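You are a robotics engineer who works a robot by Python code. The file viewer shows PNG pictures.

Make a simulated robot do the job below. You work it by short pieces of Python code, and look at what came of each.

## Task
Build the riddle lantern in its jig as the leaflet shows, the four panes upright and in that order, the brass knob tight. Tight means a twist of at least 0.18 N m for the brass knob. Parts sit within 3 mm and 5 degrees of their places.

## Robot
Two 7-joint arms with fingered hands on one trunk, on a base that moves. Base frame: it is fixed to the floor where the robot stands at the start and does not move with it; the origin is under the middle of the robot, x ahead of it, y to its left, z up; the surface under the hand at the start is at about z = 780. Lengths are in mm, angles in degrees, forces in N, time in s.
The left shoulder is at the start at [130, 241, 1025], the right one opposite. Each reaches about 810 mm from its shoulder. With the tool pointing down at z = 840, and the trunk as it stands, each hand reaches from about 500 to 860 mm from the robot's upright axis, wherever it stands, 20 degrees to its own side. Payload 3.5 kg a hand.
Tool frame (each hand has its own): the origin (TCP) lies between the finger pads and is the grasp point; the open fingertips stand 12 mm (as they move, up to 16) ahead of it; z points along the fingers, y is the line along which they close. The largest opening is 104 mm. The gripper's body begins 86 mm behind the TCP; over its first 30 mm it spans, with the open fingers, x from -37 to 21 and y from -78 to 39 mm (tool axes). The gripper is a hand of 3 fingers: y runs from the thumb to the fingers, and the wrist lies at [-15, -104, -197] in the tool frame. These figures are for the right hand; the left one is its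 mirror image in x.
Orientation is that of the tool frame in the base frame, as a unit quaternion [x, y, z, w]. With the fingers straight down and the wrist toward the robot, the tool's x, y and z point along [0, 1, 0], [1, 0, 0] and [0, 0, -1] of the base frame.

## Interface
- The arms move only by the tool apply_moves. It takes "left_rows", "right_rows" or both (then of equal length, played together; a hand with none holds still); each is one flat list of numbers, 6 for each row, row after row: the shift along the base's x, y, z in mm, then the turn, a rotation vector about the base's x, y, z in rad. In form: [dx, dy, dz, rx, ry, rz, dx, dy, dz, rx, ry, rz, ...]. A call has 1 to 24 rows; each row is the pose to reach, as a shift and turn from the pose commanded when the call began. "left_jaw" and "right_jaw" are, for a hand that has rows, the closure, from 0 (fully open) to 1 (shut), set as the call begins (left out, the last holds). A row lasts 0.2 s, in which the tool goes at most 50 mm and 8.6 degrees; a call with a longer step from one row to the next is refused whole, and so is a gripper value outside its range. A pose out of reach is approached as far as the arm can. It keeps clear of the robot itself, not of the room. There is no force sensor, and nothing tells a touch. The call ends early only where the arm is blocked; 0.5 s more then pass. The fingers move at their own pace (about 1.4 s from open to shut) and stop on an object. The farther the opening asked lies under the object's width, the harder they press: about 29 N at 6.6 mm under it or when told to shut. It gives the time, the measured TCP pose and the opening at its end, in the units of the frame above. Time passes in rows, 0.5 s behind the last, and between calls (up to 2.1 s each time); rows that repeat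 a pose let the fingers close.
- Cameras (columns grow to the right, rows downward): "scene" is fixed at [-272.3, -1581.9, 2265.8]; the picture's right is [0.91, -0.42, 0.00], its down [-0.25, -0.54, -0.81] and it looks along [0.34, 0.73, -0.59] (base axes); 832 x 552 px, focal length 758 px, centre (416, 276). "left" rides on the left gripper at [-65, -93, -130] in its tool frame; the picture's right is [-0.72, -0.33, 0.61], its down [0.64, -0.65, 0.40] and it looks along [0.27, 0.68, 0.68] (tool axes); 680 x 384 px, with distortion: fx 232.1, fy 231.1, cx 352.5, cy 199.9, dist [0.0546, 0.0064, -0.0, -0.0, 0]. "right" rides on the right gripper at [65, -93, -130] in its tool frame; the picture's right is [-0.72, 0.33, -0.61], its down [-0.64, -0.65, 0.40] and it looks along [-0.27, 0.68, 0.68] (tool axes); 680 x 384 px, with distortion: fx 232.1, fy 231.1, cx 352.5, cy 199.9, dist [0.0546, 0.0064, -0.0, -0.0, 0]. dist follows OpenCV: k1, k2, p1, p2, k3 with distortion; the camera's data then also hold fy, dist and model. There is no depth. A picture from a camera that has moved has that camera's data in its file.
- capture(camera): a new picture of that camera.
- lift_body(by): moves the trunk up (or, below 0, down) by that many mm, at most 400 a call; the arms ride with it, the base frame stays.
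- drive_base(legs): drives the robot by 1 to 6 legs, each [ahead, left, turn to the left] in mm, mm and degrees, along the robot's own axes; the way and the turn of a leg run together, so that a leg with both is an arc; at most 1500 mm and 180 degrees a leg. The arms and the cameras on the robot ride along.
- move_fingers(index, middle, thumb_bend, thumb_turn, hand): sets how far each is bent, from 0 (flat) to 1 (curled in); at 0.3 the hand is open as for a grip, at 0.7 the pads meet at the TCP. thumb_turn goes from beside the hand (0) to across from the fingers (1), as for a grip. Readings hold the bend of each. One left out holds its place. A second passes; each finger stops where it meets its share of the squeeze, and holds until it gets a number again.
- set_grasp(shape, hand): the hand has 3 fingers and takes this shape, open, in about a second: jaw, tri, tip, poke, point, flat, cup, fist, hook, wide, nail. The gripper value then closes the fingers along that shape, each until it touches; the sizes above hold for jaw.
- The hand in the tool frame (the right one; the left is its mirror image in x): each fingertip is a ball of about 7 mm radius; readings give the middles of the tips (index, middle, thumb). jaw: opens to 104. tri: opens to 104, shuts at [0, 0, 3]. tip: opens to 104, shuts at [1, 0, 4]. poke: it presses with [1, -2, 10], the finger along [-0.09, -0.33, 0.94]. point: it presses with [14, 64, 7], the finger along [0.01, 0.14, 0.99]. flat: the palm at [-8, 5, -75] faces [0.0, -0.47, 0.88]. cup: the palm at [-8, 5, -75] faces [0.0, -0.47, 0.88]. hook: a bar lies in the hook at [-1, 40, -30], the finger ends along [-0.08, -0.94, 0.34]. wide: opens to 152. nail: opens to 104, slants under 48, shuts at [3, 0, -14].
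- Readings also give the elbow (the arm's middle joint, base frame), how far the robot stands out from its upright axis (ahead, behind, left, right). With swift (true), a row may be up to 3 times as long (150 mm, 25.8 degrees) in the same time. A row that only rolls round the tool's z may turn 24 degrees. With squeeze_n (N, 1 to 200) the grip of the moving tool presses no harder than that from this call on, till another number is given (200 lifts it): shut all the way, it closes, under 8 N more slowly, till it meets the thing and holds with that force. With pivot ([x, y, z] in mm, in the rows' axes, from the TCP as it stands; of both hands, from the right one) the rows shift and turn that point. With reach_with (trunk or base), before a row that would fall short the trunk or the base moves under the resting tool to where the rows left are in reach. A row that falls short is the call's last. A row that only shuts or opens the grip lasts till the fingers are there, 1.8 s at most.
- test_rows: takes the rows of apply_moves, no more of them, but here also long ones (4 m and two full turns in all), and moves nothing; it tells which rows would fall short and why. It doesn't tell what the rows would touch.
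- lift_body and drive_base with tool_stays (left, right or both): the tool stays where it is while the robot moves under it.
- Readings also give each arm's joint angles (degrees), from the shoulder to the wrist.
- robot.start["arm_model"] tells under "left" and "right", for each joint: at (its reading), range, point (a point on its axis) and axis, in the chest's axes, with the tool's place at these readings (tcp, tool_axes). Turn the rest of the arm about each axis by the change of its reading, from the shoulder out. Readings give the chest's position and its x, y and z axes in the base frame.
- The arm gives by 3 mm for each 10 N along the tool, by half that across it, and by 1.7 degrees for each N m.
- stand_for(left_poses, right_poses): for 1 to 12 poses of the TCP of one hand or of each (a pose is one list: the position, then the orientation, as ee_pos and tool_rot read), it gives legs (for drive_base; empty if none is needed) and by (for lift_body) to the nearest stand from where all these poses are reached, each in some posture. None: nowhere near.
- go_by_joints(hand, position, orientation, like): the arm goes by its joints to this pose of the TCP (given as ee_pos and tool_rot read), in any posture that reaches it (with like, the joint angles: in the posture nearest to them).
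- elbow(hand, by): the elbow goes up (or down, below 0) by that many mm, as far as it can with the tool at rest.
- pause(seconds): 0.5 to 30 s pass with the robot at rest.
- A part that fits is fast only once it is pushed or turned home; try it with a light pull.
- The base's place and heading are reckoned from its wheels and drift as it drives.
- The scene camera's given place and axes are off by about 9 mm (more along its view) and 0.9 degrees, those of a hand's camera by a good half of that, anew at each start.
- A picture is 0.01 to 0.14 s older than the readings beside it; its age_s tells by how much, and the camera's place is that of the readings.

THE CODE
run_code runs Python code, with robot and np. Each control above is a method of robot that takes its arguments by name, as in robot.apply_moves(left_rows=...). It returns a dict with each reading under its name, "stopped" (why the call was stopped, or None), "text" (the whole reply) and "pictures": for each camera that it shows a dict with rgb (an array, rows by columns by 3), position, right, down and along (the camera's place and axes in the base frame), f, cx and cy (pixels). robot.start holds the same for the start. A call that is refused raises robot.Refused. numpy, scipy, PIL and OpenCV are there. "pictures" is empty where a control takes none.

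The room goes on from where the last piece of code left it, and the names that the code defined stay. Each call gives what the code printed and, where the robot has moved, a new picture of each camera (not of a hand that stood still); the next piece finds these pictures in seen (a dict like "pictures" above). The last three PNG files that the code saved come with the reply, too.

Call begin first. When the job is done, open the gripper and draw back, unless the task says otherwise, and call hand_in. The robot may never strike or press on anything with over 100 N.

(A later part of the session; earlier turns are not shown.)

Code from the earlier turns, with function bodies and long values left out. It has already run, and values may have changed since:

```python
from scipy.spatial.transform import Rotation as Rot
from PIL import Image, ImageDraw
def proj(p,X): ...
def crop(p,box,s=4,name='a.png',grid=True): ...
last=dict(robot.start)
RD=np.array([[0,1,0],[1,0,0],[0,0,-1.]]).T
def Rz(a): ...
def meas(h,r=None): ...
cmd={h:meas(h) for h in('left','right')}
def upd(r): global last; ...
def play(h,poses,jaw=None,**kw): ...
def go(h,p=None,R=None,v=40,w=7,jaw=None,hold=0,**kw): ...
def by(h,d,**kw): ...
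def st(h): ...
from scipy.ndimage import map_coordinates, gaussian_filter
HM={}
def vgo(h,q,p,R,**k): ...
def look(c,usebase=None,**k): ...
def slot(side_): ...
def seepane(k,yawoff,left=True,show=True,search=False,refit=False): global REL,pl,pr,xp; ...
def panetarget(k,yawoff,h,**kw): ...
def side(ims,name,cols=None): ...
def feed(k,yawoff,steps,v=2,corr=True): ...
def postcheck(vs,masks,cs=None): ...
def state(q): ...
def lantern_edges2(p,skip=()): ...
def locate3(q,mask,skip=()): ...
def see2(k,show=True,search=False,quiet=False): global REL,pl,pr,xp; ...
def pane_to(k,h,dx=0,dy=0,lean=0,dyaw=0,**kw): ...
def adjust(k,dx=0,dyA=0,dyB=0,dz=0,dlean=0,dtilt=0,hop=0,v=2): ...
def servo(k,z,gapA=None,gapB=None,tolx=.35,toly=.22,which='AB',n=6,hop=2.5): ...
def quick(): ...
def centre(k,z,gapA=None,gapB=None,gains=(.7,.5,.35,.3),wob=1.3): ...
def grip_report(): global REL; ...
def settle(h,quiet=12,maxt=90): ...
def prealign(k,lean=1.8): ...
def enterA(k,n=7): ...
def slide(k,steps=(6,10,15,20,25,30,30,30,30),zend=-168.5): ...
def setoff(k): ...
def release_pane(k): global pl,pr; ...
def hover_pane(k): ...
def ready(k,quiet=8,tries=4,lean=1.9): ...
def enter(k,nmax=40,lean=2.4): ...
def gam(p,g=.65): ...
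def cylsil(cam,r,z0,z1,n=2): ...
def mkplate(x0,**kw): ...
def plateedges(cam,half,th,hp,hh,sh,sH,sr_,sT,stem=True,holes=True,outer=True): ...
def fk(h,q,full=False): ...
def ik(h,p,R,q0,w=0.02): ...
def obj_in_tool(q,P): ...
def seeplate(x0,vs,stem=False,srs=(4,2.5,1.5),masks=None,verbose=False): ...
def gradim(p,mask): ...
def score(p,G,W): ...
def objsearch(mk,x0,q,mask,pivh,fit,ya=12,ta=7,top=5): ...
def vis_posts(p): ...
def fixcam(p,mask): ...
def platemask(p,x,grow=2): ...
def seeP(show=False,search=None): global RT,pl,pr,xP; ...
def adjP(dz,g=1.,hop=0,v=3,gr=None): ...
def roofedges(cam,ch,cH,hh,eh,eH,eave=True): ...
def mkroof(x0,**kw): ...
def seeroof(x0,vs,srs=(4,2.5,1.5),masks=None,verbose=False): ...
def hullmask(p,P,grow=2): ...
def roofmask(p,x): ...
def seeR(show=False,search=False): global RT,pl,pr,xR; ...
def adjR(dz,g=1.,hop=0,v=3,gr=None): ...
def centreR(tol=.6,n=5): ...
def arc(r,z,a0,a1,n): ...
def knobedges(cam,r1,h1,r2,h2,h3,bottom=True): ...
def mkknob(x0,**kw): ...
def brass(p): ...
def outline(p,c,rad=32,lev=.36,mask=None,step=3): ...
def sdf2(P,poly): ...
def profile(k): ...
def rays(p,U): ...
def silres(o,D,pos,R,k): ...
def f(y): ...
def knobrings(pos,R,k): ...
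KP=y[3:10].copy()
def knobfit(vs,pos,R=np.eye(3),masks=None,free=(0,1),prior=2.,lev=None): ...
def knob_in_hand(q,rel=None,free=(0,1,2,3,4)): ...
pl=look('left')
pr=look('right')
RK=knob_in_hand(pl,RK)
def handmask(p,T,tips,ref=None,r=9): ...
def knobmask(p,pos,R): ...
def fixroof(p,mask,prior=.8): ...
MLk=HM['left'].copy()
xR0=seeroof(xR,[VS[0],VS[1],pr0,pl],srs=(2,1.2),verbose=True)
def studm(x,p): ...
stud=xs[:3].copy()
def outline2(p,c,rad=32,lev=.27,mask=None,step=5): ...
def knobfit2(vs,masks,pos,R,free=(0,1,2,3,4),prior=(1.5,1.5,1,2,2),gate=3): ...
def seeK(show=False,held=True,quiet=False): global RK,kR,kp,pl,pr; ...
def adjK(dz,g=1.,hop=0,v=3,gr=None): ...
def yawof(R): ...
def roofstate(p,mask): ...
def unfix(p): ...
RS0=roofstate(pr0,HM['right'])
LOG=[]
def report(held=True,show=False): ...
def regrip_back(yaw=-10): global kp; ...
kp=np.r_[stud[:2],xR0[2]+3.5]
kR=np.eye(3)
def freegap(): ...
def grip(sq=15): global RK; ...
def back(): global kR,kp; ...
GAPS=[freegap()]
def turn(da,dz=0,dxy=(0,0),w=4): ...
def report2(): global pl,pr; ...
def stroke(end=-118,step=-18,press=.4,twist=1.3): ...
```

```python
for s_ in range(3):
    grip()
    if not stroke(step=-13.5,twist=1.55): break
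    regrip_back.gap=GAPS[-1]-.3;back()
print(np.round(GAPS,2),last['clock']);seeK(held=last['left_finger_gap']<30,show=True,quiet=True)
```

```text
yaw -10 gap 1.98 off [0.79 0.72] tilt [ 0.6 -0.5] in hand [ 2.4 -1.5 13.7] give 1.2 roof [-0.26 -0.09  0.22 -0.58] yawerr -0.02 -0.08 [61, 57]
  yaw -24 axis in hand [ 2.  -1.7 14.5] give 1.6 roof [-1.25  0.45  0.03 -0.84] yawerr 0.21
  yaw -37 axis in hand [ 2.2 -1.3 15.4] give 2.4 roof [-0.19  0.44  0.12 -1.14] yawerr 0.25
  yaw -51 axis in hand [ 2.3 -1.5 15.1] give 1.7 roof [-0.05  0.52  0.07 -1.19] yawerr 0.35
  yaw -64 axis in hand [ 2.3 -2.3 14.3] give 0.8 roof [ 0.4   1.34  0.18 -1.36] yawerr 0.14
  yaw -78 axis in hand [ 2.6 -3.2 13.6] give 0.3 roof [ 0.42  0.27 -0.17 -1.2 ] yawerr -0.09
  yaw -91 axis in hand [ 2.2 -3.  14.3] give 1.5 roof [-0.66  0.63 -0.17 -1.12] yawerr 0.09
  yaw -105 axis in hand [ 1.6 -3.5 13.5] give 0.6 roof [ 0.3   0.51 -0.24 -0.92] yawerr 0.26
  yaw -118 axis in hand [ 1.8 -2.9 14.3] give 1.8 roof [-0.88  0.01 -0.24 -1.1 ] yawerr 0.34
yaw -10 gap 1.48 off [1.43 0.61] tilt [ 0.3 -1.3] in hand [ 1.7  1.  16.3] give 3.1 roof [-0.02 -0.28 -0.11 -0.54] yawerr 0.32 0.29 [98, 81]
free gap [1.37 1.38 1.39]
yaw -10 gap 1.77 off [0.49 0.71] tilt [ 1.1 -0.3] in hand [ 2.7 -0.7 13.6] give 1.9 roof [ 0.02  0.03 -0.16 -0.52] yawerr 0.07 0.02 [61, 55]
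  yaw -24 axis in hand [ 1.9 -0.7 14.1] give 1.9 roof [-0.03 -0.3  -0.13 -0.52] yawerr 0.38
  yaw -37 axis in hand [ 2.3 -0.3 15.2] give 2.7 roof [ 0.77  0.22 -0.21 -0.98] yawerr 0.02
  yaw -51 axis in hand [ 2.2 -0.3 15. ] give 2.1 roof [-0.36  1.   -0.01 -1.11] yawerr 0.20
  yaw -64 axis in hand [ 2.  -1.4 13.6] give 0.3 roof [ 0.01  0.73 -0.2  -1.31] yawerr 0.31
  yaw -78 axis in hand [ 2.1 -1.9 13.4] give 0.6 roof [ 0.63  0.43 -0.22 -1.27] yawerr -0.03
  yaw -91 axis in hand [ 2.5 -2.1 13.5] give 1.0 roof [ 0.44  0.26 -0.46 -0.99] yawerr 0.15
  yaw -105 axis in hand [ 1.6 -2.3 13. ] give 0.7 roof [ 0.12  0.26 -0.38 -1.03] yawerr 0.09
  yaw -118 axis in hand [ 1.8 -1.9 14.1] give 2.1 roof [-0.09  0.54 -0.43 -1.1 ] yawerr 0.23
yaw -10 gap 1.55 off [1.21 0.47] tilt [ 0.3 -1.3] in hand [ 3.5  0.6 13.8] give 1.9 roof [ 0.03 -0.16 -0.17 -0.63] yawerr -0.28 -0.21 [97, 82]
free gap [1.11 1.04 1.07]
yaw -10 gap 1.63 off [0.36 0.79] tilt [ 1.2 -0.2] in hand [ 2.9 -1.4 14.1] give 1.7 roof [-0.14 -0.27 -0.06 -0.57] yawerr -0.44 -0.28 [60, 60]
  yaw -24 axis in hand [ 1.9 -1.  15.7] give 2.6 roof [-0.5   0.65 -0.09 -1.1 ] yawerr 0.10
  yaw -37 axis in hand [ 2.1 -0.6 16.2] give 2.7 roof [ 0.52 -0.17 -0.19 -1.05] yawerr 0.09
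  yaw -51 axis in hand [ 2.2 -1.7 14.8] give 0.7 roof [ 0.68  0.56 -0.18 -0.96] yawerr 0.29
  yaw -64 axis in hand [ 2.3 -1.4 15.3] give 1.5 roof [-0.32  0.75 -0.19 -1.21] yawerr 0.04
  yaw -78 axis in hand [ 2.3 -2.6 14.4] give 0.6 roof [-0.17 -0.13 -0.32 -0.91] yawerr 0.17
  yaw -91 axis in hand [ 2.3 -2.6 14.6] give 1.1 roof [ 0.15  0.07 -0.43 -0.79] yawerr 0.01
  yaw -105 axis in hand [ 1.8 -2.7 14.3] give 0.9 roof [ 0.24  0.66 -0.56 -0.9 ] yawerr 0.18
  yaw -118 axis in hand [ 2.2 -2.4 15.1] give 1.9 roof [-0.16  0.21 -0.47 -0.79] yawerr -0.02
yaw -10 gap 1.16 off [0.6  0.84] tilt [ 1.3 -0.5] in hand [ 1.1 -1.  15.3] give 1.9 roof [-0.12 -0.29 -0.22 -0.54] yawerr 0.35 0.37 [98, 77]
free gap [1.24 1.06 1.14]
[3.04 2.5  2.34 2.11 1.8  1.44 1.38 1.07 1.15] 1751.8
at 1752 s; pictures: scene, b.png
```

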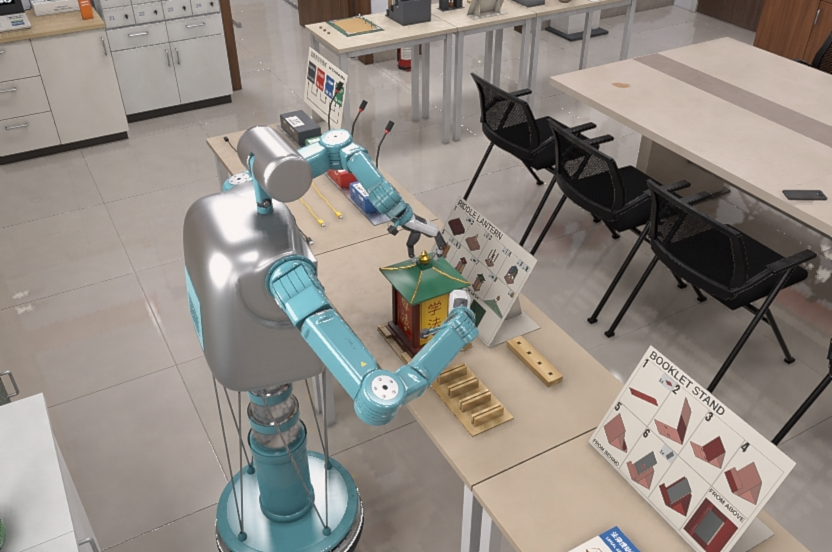

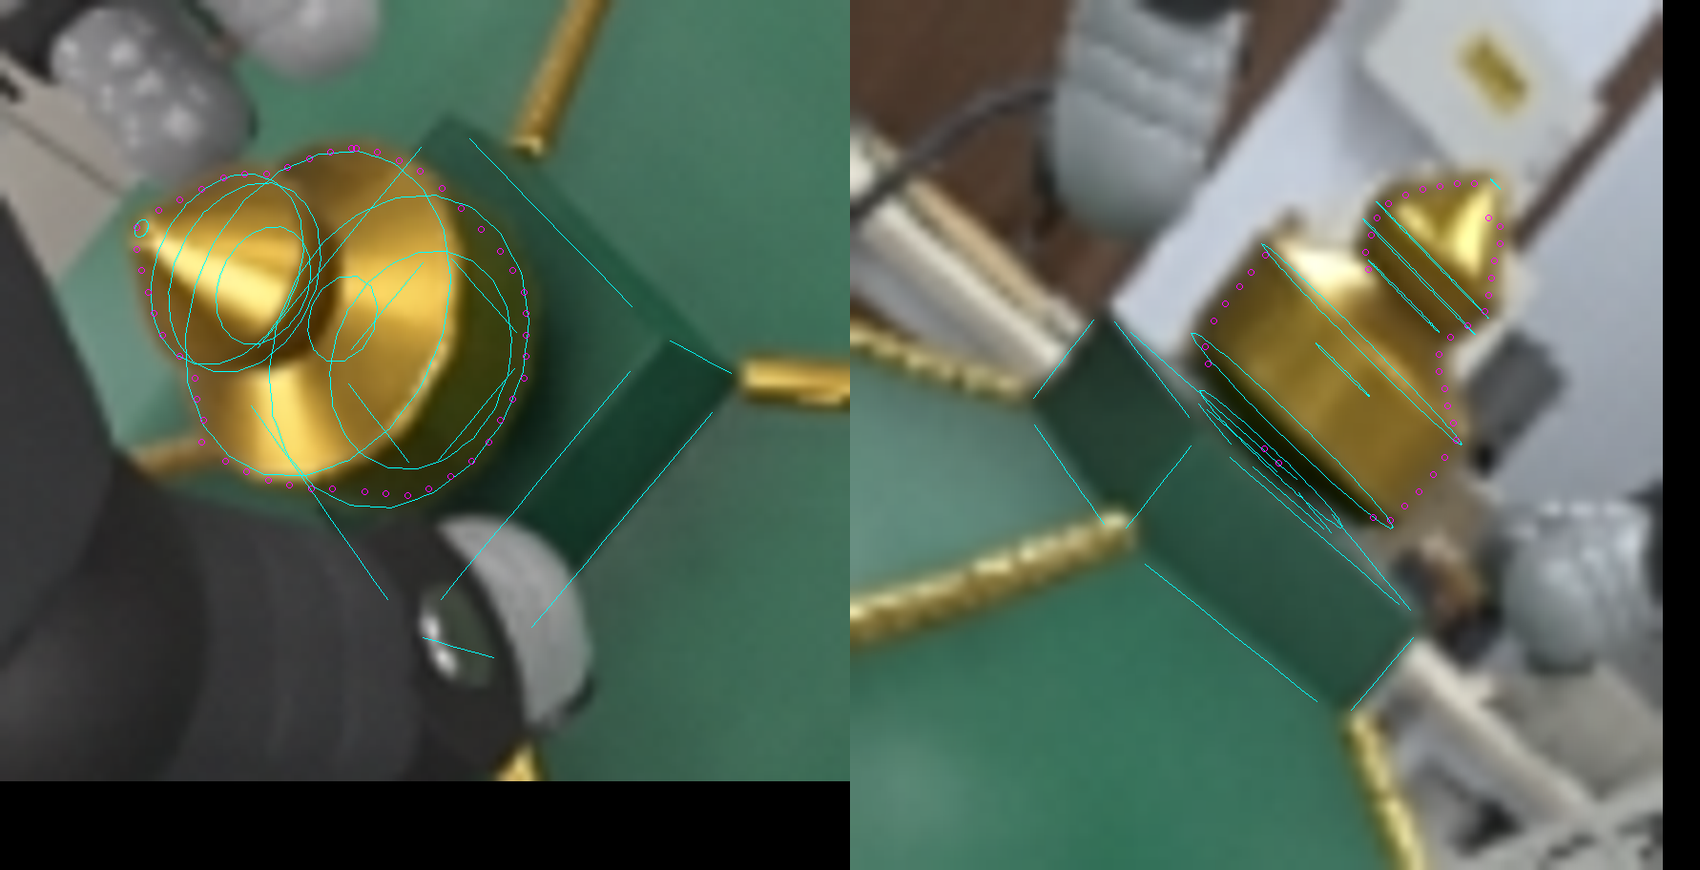

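```python
for s_ in range(3):
    grip()
    if not stroke(step=-13.5,twist=1.6): break
    regrip_back.gap=GAPS[-1]-.25;back()
print(np.round(GAPS,2),last['clock']);seeK(held=last['left_finger_gap']<30,show=True,quiet=True)
```

```text
yaw -10 gap 1.20 off [0.35 0.79] tilt [1.6 0.3] in hand [ 1.9 -0.9 14.8] give 1.9 roof [ 0.21 -0.21 -0.12 -0.65] yawerr 0.19 0.24 [63, 56]
  yaw -24 axis in hand [ 1.8 -0.3 15.4] give 2.3 roof [ 0.55  0.03 -0.11 -0.91] yawerr 0.25
  yaw -37 axis in hand [ 2.1  0.1 16.2] give 2.7 roof [-0.48  0.83 -0.09 -1.08] yawerr 0.24
  yaw -51 axis in hand [ 2.3  0.2 15.7] give 1.7 roof [-0.58  0.64 -0.15 -0.99] yawerr 0.27
  yaw -64 axis in hand [ 1.8 -1.6 13.8] give -0.4 roof [ 1.07  0.92 -0.39 -1.25] yawerr 0.02
  yaw -78 axis in hand [ 2.3 -1.6 14.5] give 0.9 roof [ 0.6  -0.13 -0.37 -0.78] yawerr 0.13
  yaw -91 axis in hand [ 2.2 -1.6 14.4] give 1.1 roof [-0.01  0.26 -0.46 -0.84] yawerr -0.03
  yaw -105 axis in hand [ 1.9 -1.5 14.7] give 1.5 roof [-0.3   1.25 -0.31 -1.17] yawerr 0.25
  yaw -118 axis in hand [ 2.  -1.6 14.8] give 1.6 roof [ 0.06 -0.   -0.39 -0.89] yawerr 0.34
yaw -10 gap 0.58 off [0.73 1.16] tilt [ 1.6 -0.6] in hand [ 0.7 -0.1 18. ] give 2.3 roof [ 0.07 -0.24 -0.18 -0.61] yawerr 0.16 0.07 [97, 76]
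free gap [0.54 0.45 0.45]
yaw -10 gap 0.79 off [0.92 0.72] tilt [ 1. -1.] in hand [ 3.4 -0.9 14.4] give 1.9 roof [ 0.02 -0.01 -0.19 -0.55] yawerr -0.09 -0.11 [60, 45]
  yaw -24 axis in hand [ 2.7 -1.2 14.9] give 1.8 roof [ 0.11  0.06 -0.14 -0.79] yawerr 0.45
  yaw -37 axis in hand [ 2.8 -0.9 15.3] give 2.1 roof [ 0.37  0.2  -0.26 -0.82] yawerr -0.07
  yaw -51 axis in hand [ 2.9 -0.9 15.1] give 1.6 roof [-0.21  1.04 -0.14 -0.86] yawerr 0.22
  yaw -64 axis in hand [ 2.7 -1.8 14.2] give 0.7 roof [ 0.52  0.1  -0.19 -0.94] yawerr 0.12
  yaw -78 axis in hand [ 3.2 -2.5 14.1] give 0.8 roof [ 0.14  0.65 -0.33 -1.12] yawerr 0.25
  yaw -91 axis in hand [ 3.1 -2.7 14.2] give 1.2 roof [ 0.24  0.6  -0.55 -1.18] yawerr 0.09
  yaw -105 axis in hand [ 2.8 -2.5 14.6] give 1.6 roof [-0.51  1.08 -0.3  -1.2 ] yawerr 0.26
  yaw -118 axis in hand [ 2.7 -2.6 14.9] give 1.8 roof [-0.49  0.18 -0.57 -1.24] yawerr -0.13
yaw -10 gap 0.08 off [1.28 1.01] tilt [ 1.1 -1.5] in hand [ 2.3 -0.2 15.1] give 1.6 roof [-0.02 -0.09 -0.2  -0.59] yawerr 0.03 -0.02 [96, 78]
free gap [ 0.04 -0.03  0.01]
yaw -10 gap 0.24 off [0.67 0.9 ] tilt [ 1.4 -0.3] in hand [ 2.1 -0.3 14.6] give 1.1 roof [ 0.35 -0.21 -0.19 -0.65] yawerr -0.13 -0.17 [63, 52]
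  yaw -24 axis in hand [ 1.1 -0.2 15.2] give 1.7 roof [ 0.43 -0.13 -0.15 -0.85] yawerr -0.06
  yaw -37 axis in hand [ 1.5  0.1 16.3] give 2.6 roof [ 0.88  0.62 -0.26 -0.98] yawerr 0.34
  yaw -51 axis in hand [ 1.3 -1.  14.3] give 0.1 roof [ 1.37  0.81 -0.22 -1.27] yawerr 0.28
  yaw -64 axis in hand [ 1.6 -0.5 14.6] give 1.0 roof [ 0.35  0.09 -0.28 -0.69] yawerr -0.11
  yaw -78 axis in hand [ 1.7 -1.1 14.5] give 1.0 roof [-0.32  0.14 -0.34 -0.69] yawerr 0.02
  yaw -91 axis in hand [ 1.3 -1.5 14.3] give 1.0 roof [-0.26  0.33 -0.38 -0.73] yawerr -0.14
  yaw -105 axis in hand [ 0.9 -1.5 14.4] give 1.3 roof [-0.55  0.41 -0.54 -0.94] yawerr 0.26
  yaw -118 axis in hand [ 1.1 -1.6 14.7] give 1.5 roof [-1.03  0.12 -0.48 -1.06] yawerr 0.12
yaw -10 gap -0.27 off [1.09 0.89] tilt [ 1. -1.] in hand [ 2.   0.4 16.4] give 1.9 roof [-0.08 -0.23 -0.09 -0.58] yawerr 0.13 0.14 [95, 79]
free gap [-0.52 -0.45 -0.44]
[ 3.04  2.5   2.34  2.11  1.8   1.44  1.38  1.07  1.15  0.48  0.01 -0.47] 1807.2
at 1807 s; pictures: scene, b.png
```

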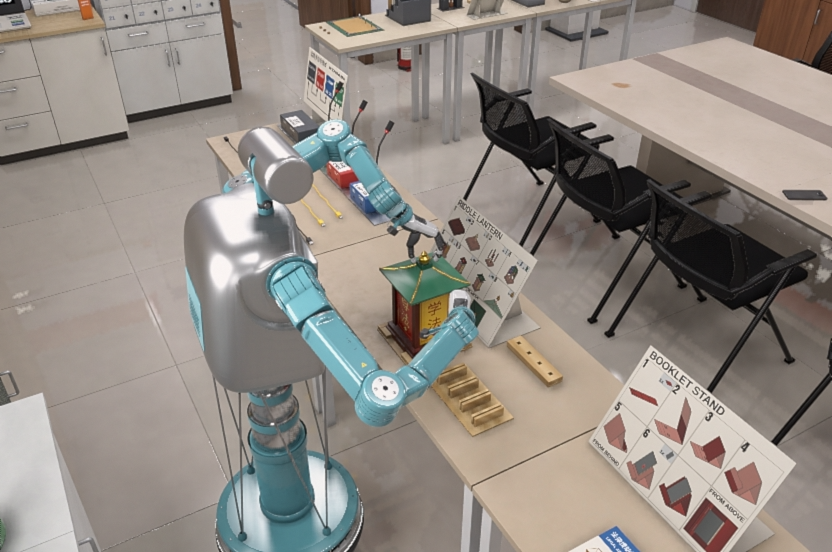

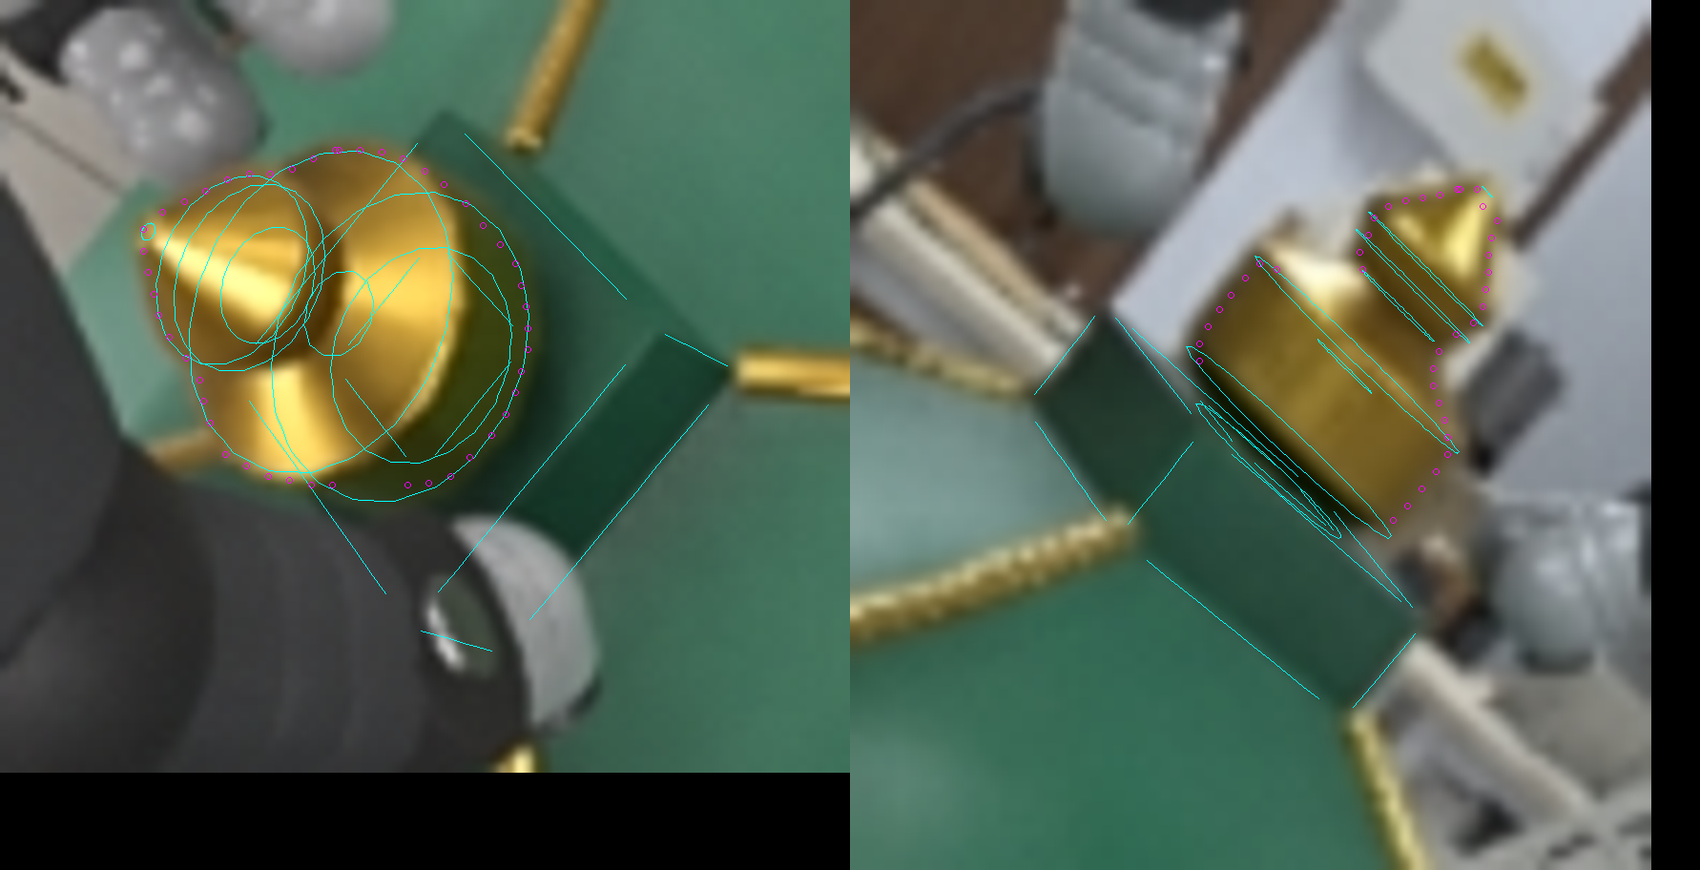

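```python
st('left');print(last['left_elbow'])
r=upd(robot.elbow(hand='left',by=-70));st('left');print(last['left_elbow'])
report(held=False)
for s_ in range(2):
    grip()
    if not stroke(step=-9,twist=1.6): break
    regrip_back.gap=GAPS[-1]-.25;back()
print(np.round(GAPS,2),last['clock']);seeK(held=last['left_finger_gap']<30,show=True,quiet=True)
```

```text
left pos [ 472.3   -8.5 1074. ] err [ 0.82 -0.57  1.17] roterr [-0.21  0.12  0.13] gap 45.3 j [112.1, 16.5, -101.7, 108.6, 65.3, -74.5, 88.4] t 1807.2
[339.4, 297.9, 1320.9]
left pos [ 472.1   -9.  1073.9] err [ 0.62 -1.07  1.07] roterr [-0.14  0.03 -0.03] gap 45.3 j [99.5, 17.5, -87.7, 108.6, 58.1, -86.4, 81.7] t 1808.3
[351.9, 304.5, 1259.2]
yaw -10 gap -0.05 off [1.18 0.74] tilt [ 0.9 -1.5] in hand [ 2.4  0.6 16.1] give 1.8 roof [-0.15 -0.31 -0.17 -0.57] yawerr -0.03 -0.01 [96, 75]
yaw -10 gap 0.27 off [0.66 0.71] tilt [ 1.5 -0.8] in hand [ 2.7 -1.6 14.3] give 1.4 roof [-0.16  0.04 -0.23 -0.65] yawerr -0.03 0.06 [60, 49]
  yaw -19 axis in hand [ 2.1 -1.5 15.3] give 1.6 roof [-0.19  0.47 -0.23 -0.88] yawerr 0.15
  yaw -28 axis in hand [ 1.9 -1.1 15.7] give 1.9 roof [ 0.12  0.17 -0.15 -0.94] yawerr 0.22
  yaw -37 axis in hand [ 2.7 -1.  16.5] give 2.5 roof [-0.09  0.36 -0.13 -0.9 ] yawerr 0.45
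  yaw -46 axis in hand [ 2.6 -1.2 16.3] give 1.8 roof [ 0.49 -0.14 -0.32 -1.19] yawerr -0.09
  yaw -55 axis in hand [ 2.2 -2.5 14.4] give -0.2 roof [ 0.98 -0.   -0.48 -1.18] yawerr 0.28
  yaw -64 axis in hand [ 2.2 -2.3 14.6] give 0.6 roof [-0.01  0.61 -0.24 -1.27] yawerr 0.13
  yaw -73 axis in hand [ 2.5 -2.7 14.1] give 0.4 roof [-0.01  0.41 -0.58 -1.17] yawerr 0.25
  yaw -82 axis in hand [ 2.6 -2.8 14. ] give 0.7 roof [-0.25  0.75 -0.54 -1.08] yawerr 0.14
  yaw -91 axis in hand [ 2.9 -2.5 14.3] give 1.3 roof [-0.85  0.07 -0.44 -1.03] yawerr 0.31
  yaw -100 axis in hand [ 3.3 -2.3 14.6] give 1.7 roof [-0.67  0.71 -0.5  -1.16] yawerr 0.13
  yaw -109 axis in hand [ 2.4 -2.3 14.4] give 1.4 roof [-0.16 -0.07 -0.58 -0.77] yawerr -0.11
  yaw -118 axis in hand [ 2.5 -2.5 14.7] give 1.7 roof [-0.01  0.26 -0.75 -0.81] yawerr 0.23
yaw -10 gap -0.45 off [0.91 0.82] tilt [ 1.2 -0.8] in hand [ 2.3 -0.  15.8] give 1.4 roof [-0.07 -0.41 -0.15 -0.55] yawerr 0.20 0.13 [99, 77]
free gap [-0.54 -0.55 -0.52]
yaw -10 gap -0.42 off [0.35 0.88] tilt [1.5 0.3] in hand [ 2.3 -0.3 14.7] give 1.1 roof [ 0.18 -0.13 -0.21 -0.59] yawerr 0.12 -0.01 [62, 53]
  yaw -19 axis in hand [ 0.7  0.  14.5] give 1.0 roof [ 1.23 -0.26 -0.33 -1.13] yawerr 0.30
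  yaw -28 axis in hand [ 1.3  0.9 15.6] give 2.2 roof [-0.3   0.13 -0.31 -0.71] yawerr 0.37
  yaw -37 axis in hand [ 1.8  0.8 15.2] give 1.6 roof [ 0.38  0.04 -0.26 -0.76] yawerr 0.24
  yaw -46 axis in hand [ 1.9  1.  15.4] give 1.7 roof [ 0.78  0.08 -0.34 -0.97] yawerr 0.31
  yaw -55 axis in hand [ 2.  -0.  13.6] give -0.3 roof [ 1.44  0.99 -0.46 -1.18] yawerr 0.32
  yaw -64 axis in hand [ 2.4  0.1 14.1] give 0.8 roof [ 1.04  0.49 -0.44 -1.14] yawerr 0.17
  yaw -73 axis in hand [ 2.8 -0.3 13.9] give 0.9 roof [-0.01  0.34 -0.68 -0.78] yawerr 0.28
  yaw -82 axis in hand [ 2.9 -0.4 13.9] give 1.0 roof [-0.07  0.1  -0.59 -0.77] yawerr 0.06
  yaw -91 axis in hand [ 2.  -0.8 13.7] give 1.0 roof [-0.5   0.27 -0.65 -1.01] yawerr 0.23
  yaw -100 axis in hand [ 2.5 -1.2 13.5] give 0.9 roof [-0.36  0.19 -0.81 -1.1 ] yawerr 0.16
  yaw -109 axis in hand [ 1.5 -0.6 14. ] give 1.6 roof [-0.26  0.26 -0.65 -0.93] yawerr 0.26
  yaw -118 axis in hand [ 2.1 -0.2 14.9] give 2.5 roof [-0.46 -0.1  -0.6  -1.2 ] yawerr -0.02
yaw -10 gap -0.49 off [0.88 0.86] tilt [ 1.5 -1. ] in hand [ 2.7 -0.5 16. ] give 1.3 roof [-0.34 -0.51 -0.04 -0.71] yawerr 0.27 0.14 [93, 75]
free gap [-0.79 -0.9  -0.82]
[ 3.04  2.5   2.34  2.11  1.8   1.44  1.38  1.07  1.15  0.48  0.01 -0.47 -0.53 -0.84] 1850.5
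at 1851 s; pictures: scene, b.png
```

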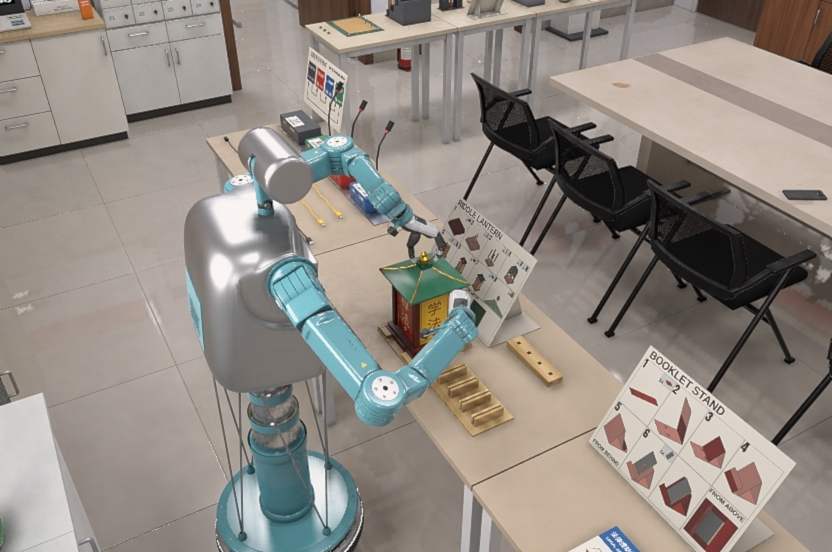

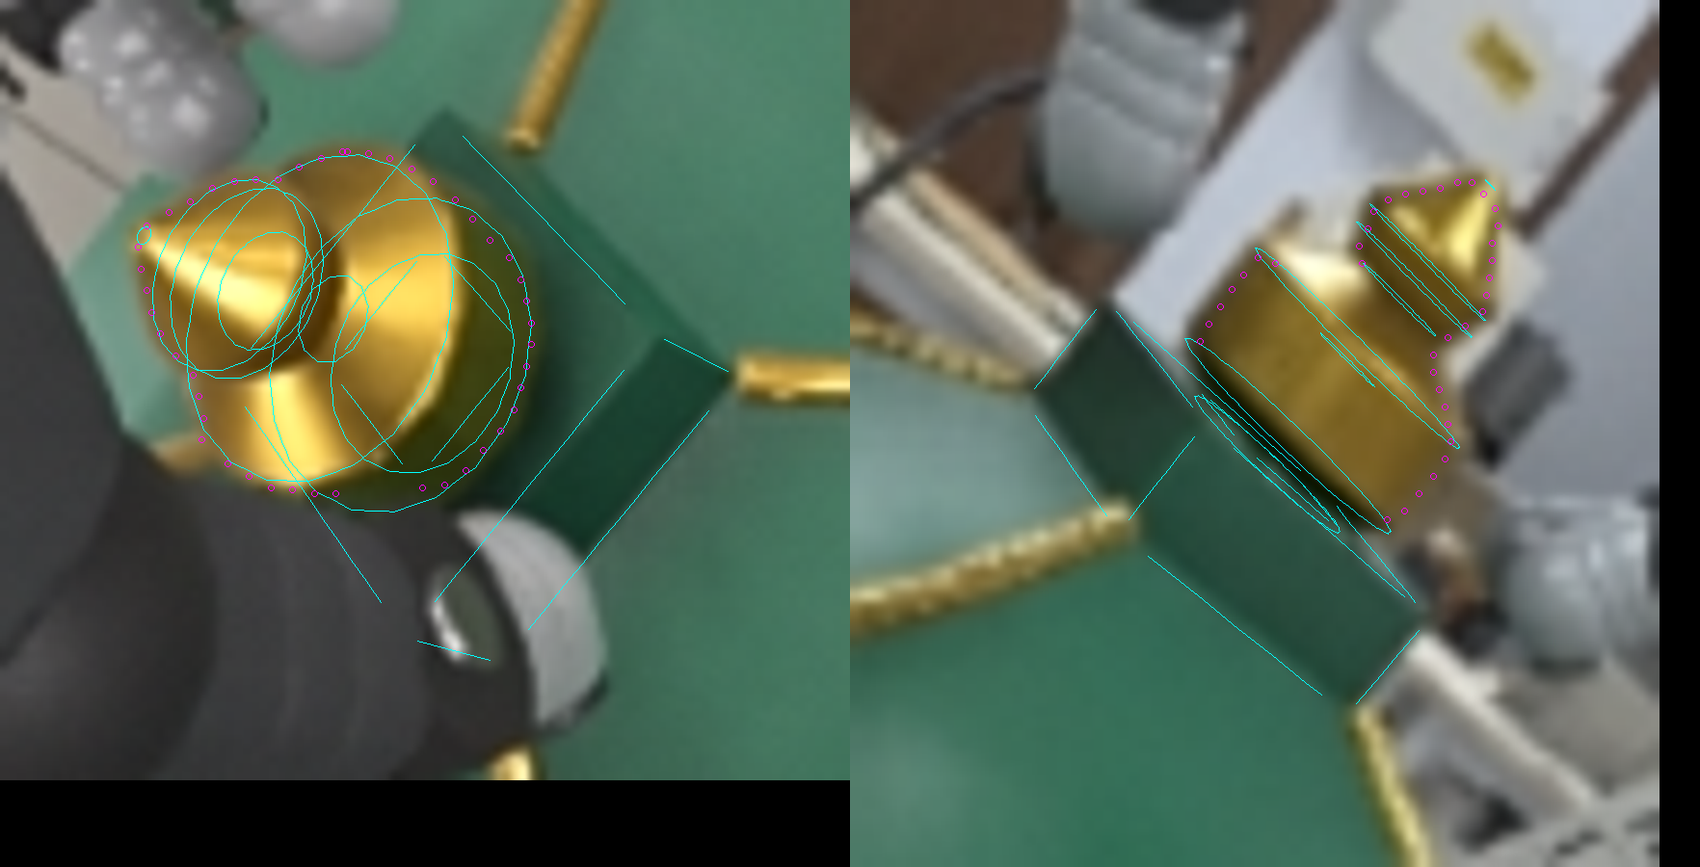

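```python
grip();SN=[]
def snap():
    SN.append((yawof(cmd['left'][1]),pl))
snap();ok=True
for i in range(12):
    ok=stroke(end=yawof(cmd['left'][1])-9,step=-9,twist=1.6);snap()
    if not ok: break
ims=[]
for yw,p in SN[:12]:
    im=crop(gam(p,.8),(322,222,380,266),7,grid=False,name='t.png');ImageDraw.Draw(im).text((4,4),'%.0f'%yw,fill=(255,0,0));ims.append(im)
side(ims,'a.png',cols=4)
```

```text
yaw -10 gap -0.41 off [0.05 1.47] tilt [2.4 1.1] in hand [ 1.3 -0.  14.1] give 1.4 roof [ 0.7  -0.31 -0.41 -0.86] yawerr -0.05 -0.05 [65, 64]
  yaw -19 axis in hand [-0.2  0.6 15. ] give 1.9 roof [ 0.61 -0.5  -0.26 -1.44] yawerr 0.12
  yaw -28 axis in hand [-0.   0.9 15.6] give 2.3 roof [ 0.56 -0.57 -0.21 -1.54] yawerr 0.19
  yaw -37 axis in hand [ 0.1  1.3 15.6] give 1.9 roof [ 0.93 -0.31 -0.5  -1.6 ] yawerr 0.22
stop
at 1857 s; pictures: scene, left, t.png, a.png
```

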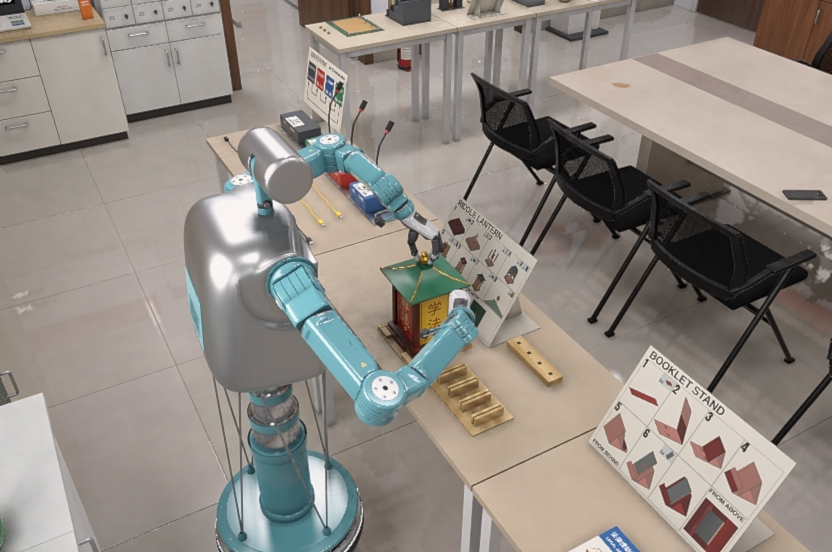

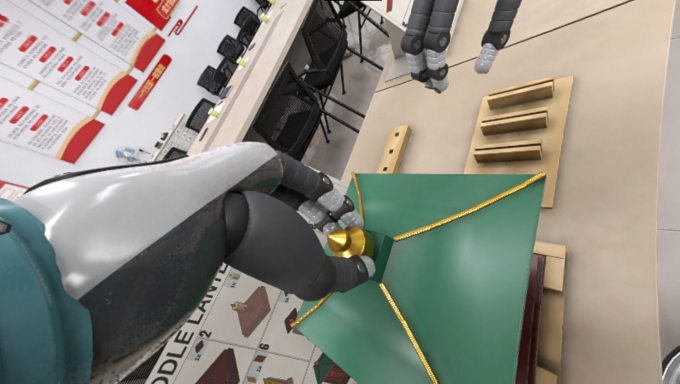

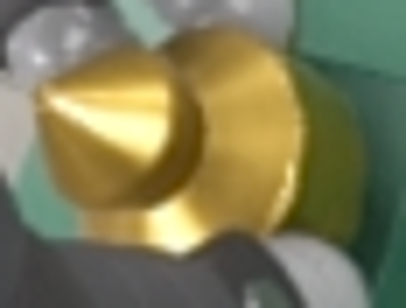

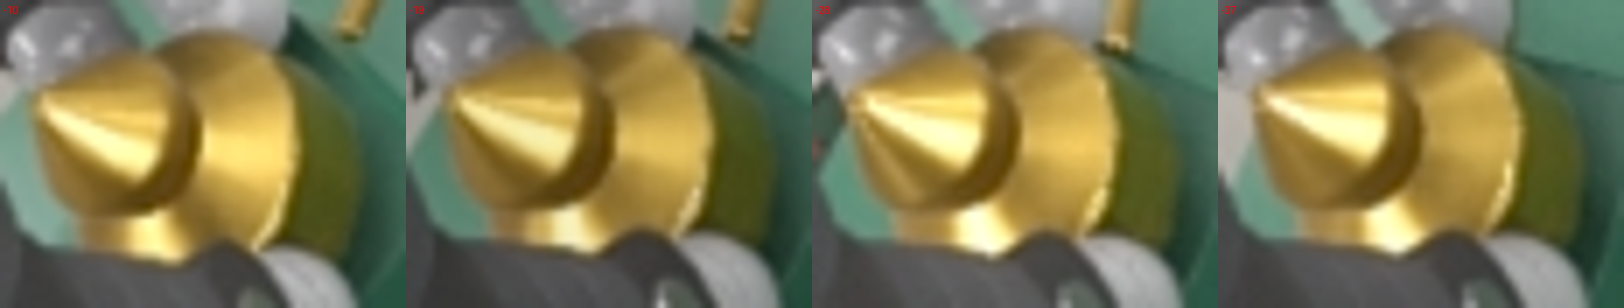

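```python
def facet(p,pos,N=12,plot=None,span=62):
    im=gaussian_filter(p['rgb'].astype(float),(.4,.4,0));L=im[...,0]
    cam=p['position']-pos;az0=np.arctan2(cam[1],cam[0]);A=az0+np.radians(np.arange(-span,span+.1,2.));rs=np.arange(11,17.6,.1)
    P=pos+np.stack([np.cos(A)[:,None]*rs,np.sin(A)[:,None]*rs,np.full((len(A),len(rs)),KP[2])],-1);u=proj(p,P.reshape(-1,3)).reshape(len(A),len(rs),2)
    v=map_coordinates(L,[u[...,1],u[...,0]],order=3);g=-np.gradient(v,axis=1);k=g.argmax(1);w=np.clip(g-.5*g.max(1,keepdims=True),0,None)*(np.abs(rs[None]-rs[k][:,None])<1.5);re=(w*rs).sum(1)/w.sum(1)
    m=handmask(p,p['T'],p['tips'],pos+[0,0,10],r=8.5);uk=u[np.arange(len(A)),k];ok=~m[uk[:,1].astype(int),uk[:,0].astype(int)]&(k>2)&(k<len(rs)-3)&(g.max(1)>1.2)
    B=np.c_[np.ones(len(A)),np.cos(A),np.sin(A),np.cos(N*A),np.sin(N*A)];c=np.linalg.lstsq(B[ok],re[ok],rcond=None)[0];res=re-B@c
    facet.d=(np.degrees(A),re-B[:,:3]@c[:3],ok)
    return (np.degrees(np.arctan2(c[4],c[3]))/N)%(360/N),np.hypot(c[3],c[4]),res[ok].std(),int(ok.sum())
k0=np.r_[stud[:2]+[.5,.6],xR0[2]-.4]
im=Image.new('RGB',(1500,700),'white');d_=ImageDraw.Draw(im)
for i,(yw,p) in enumerate(SN):
    p['tips']=last['left_fingertips']
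    print(round(yw),[(N,np.round(facet(p,k0,N),2)) for N in (8,10,12,16)])
    A,rr_,ok=facet.d;A=A%360
    for a_,r_,o in zip(A,rr_,ok):
        if o: X=(a_-100)*7;Y=90+i*160-r_*150;d_.ellipse([X-2,Y-2,X+2,Y+2],fill='black')
for a_ in range(100,310,10): d_.text(((a_-100)*7,680),str(a_),fill='red')
im.save('a.png')
```

```text
-10 [(8, array([35.72,  0.04,  0.09, 30.  ])), (10, array([ 5.31,  0.06,  0.08, 30.  ])), (12, array([13.92,  0.1 ,  0.07, 30.  ])), (16, array([ 1.15,  0.09,  0.07, 30.  ]))]
-19 [(8, array([ 0.05,  0.27,  0.16, 31.  ])), (10, array([10.11,  0.18,  0.16, 31.  ])), (12, array([18.06,  0.16,  0.17, 31.  ])), (16, array([ 4.63,  0.06,  0.2 , 31.  ]))]
-28 [(8, array([37.57,  0.16,  0.1 , 31.  ])), (10, array([ 2.37,  0.11,  0.1 , 31.  ])), (12, array([ 9.36,  0.11,  0.1 , 31.  ])), (16, array([18.54,  0.06,  0.12, 31.  ]))]
-37 [(8, array([33.31,  0.13,  0.1 , 33.  ])), (10, array([32.58,  0.16,  0.08, 33.  ])), (12, array([ 0.73,  0.16,  0.08, 33.  ])), (16, array([ 3.74,  0.06,  0.13, 33.  ]))]
at 1857 s; pictures: a.png
```

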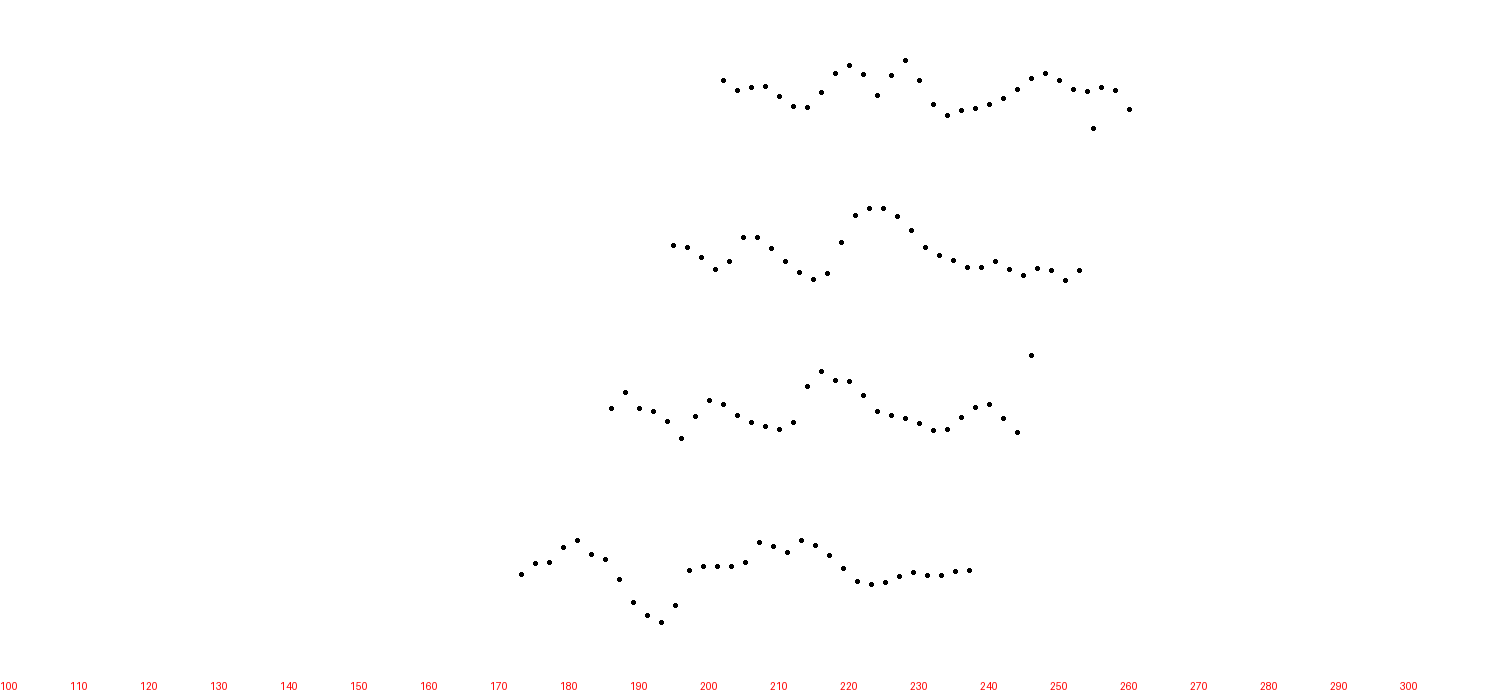

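```python
for i in range(13):
    ok=stroke(end=yawof(cmd['left'][1])-6,step=-6,twist=2.5);snap();pl['tips']=last['left_fingertips'];print('      facet',np.round(facet(pl,k0),2))
    if not ok or yawof(cmd['left'][1])<-113: break
ims=[]
for yw,p in SN[-12:]:
    im=crop(gam(p,.8),(322,222,380,266),7,grid=False,name='t.png');ImageDraw.Draw(im).text((4,4),'%.0f'%yw,fill=(255,0,0));ims.append(im)
side(ims,'a.png',cols=4)
```

```text
yaw -43 axis in hand [ 0.1  1.3 15.2] give 1.3 roof [-0.02 -0.12 -0.31 -1.52] yawerr 0.37
      facet [27.97  0.08  0.08 30.  ]
  yaw -49 axis in hand [ 0.1  1.1 15.2] give 1.4 roof [ 0.33 -0.07 -0.46 -1.62] yawerr 0.56
      facet [15.09  0.31  0.46 37.  ]
  yaw -55 axis in hand [-0.1  0.3 14.1] give 0.3 roof [ 0.57 -0.55 -0.39 -1.7 ] yawerr 0.47
      facet [16.33  0.13  0.15 34.  ]
  yaw -61 axis in hand [-0.   0.5 14.5] give 1.1 roof [ 0.16 -0.45 -0.42 -1.58] yawerr 0.27
      facet [10.04  0.14  0.16 36.  ]
  yaw -67 axis in hand [ 0.1 -0.2 13.7] give 0.5 roof [-0.19 -0.5  -0.51 -1.68] yawerr 0.27
      facet [ 4.99  0.19  0.11 35.  ]
  yaw -73 axis in hand [ 0.5  0.8 14.7] give 1.8 roof [ 0.    0.41 -0.64 -1.56] yawerr 0.34
      facet [ 4.14  0.26  0.09 35.  ]
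  yaw -79 axis in hand [ 3.4 -0.3 13.3] give 0.3 roof [ 2.06  0.56 -0.68 -1.77] yawerr 0.34
      facet [10.1   0.14  0.09 30.  ]
  yaw -85 axis in hand [ 3.  -0.7 13.3] give 0.7 roof [ 1.59  1.14 -0.88 -1.73] yawerr 0.48
      facet [ 3.72  0.15  0.09 25.  ]
  yaw -91 axis in hand [ 3.8 -1.  13.2] give 0.8 roof [ 0.67  0.41 -0.76 -1.71] yawerr 0.63
      facet [19.28  0.02  0.05 25.  ]
  yaw -97 axis in hand [ 4.1 -0.7 13.6] give 1.5 roof [ 0.44  0.28 -0.62 -1.7 ] yawerr 0.66
stop
      facet [ 7.53  0.05  0.04 27.  ]
at 1867 s; pictures: scene, left, t.png, a.png
```

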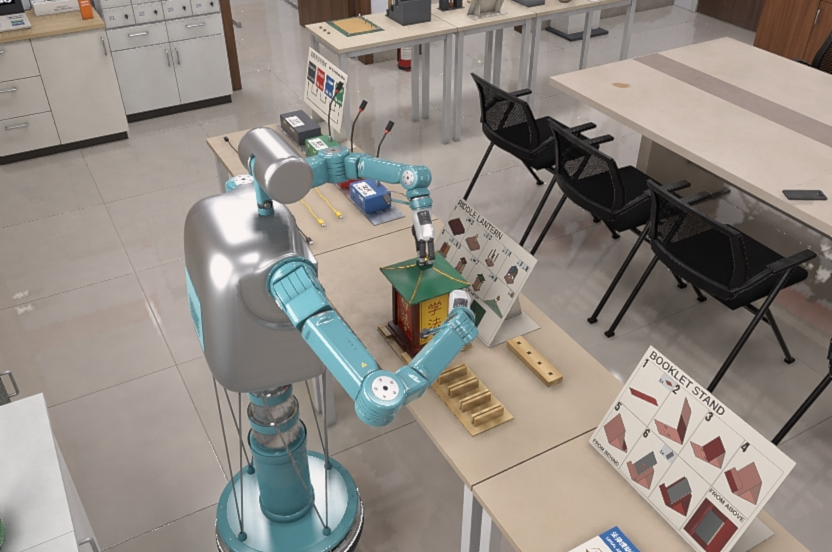

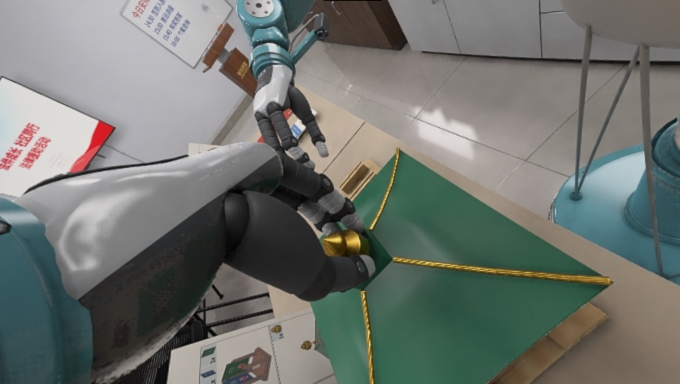

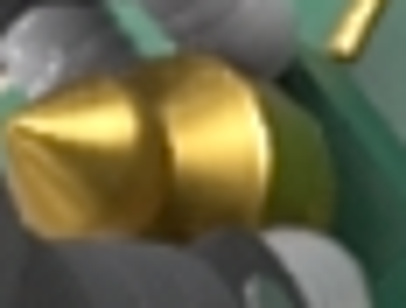

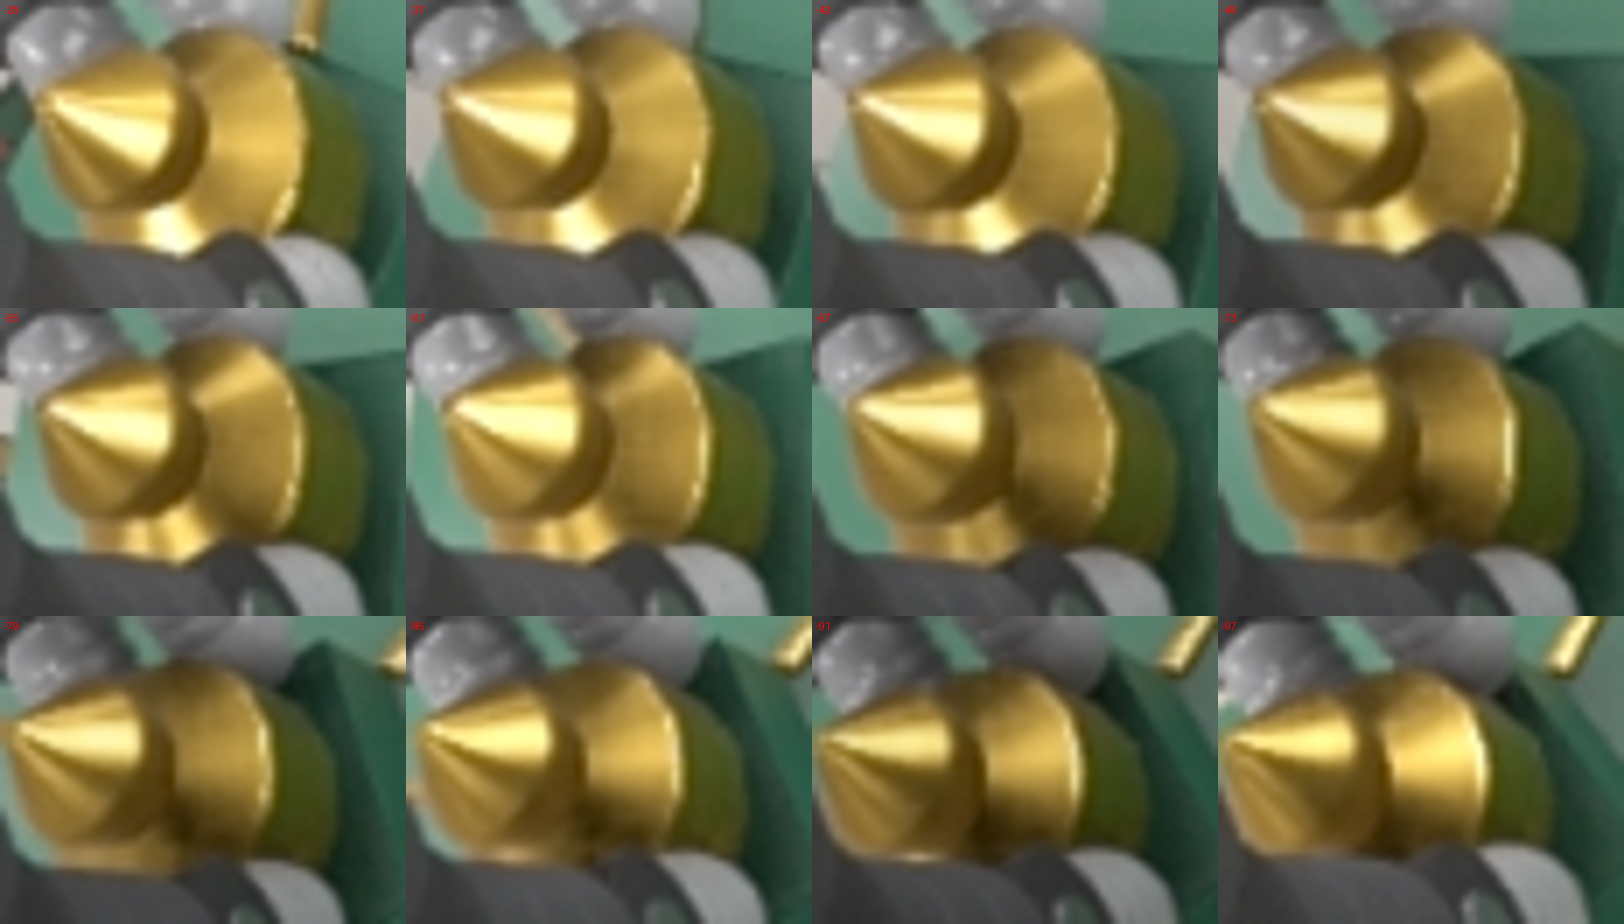

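```python
def yawerr(): return np.degrees(Rot.from_matrix(meas('left')[1]@cmd['left'][1].T).as_rotvec())[2]
def sample(n,da):
    v=[]
    for i in range(n): turn(da);v.append(yawerr())
    v=np.array(v);print('yaw %.0f'%yawof(cmd['left'][1]),np.round(v,2),'mean %.2f +- %.2f'%(v.mean(),v.std()/np.sqrt(n-1)));return v
A1=sample(8,-1.0);report2();print(last['left_fingertips'])
go('left',jaw=0.56,hold=3);report2()
turn(12);B1=sample(12,-1.0)
print('torque about',(A1.mean()-B1.mean())/1.7)
```

```text
yaw -105 [0.64 0.6  0.57 0.53 0.61 0.57 0.65 0.84] mean 0.63 +- 0.03
  yaw -105 axis in hand [ 3.8 -0.1 13.8] give 1.7 roof [ 0.49  0.58 -0.71 -1.7 ] yawerr 0.84
[[-9.3, 13.4, 2.9], [9.9, 17.4, 3.3], [-2.5, -17.0, 1.2]]
  yaw -105 axis in hand [ 4.1  0.5 12.9] give 0.8 roof [ 0.55  0.47 -0.71 -0.86] yawerr 0.27
yaw -105 [ 0.08  0.04  0.01 -0.02 -0.06  0.37  0.1   0.19  0.15  0.12  0.08 -0.09] mean 0.08 +- 0.04
torque about 0.31990352213987483
at 1881 s; pictures: scene, left
```

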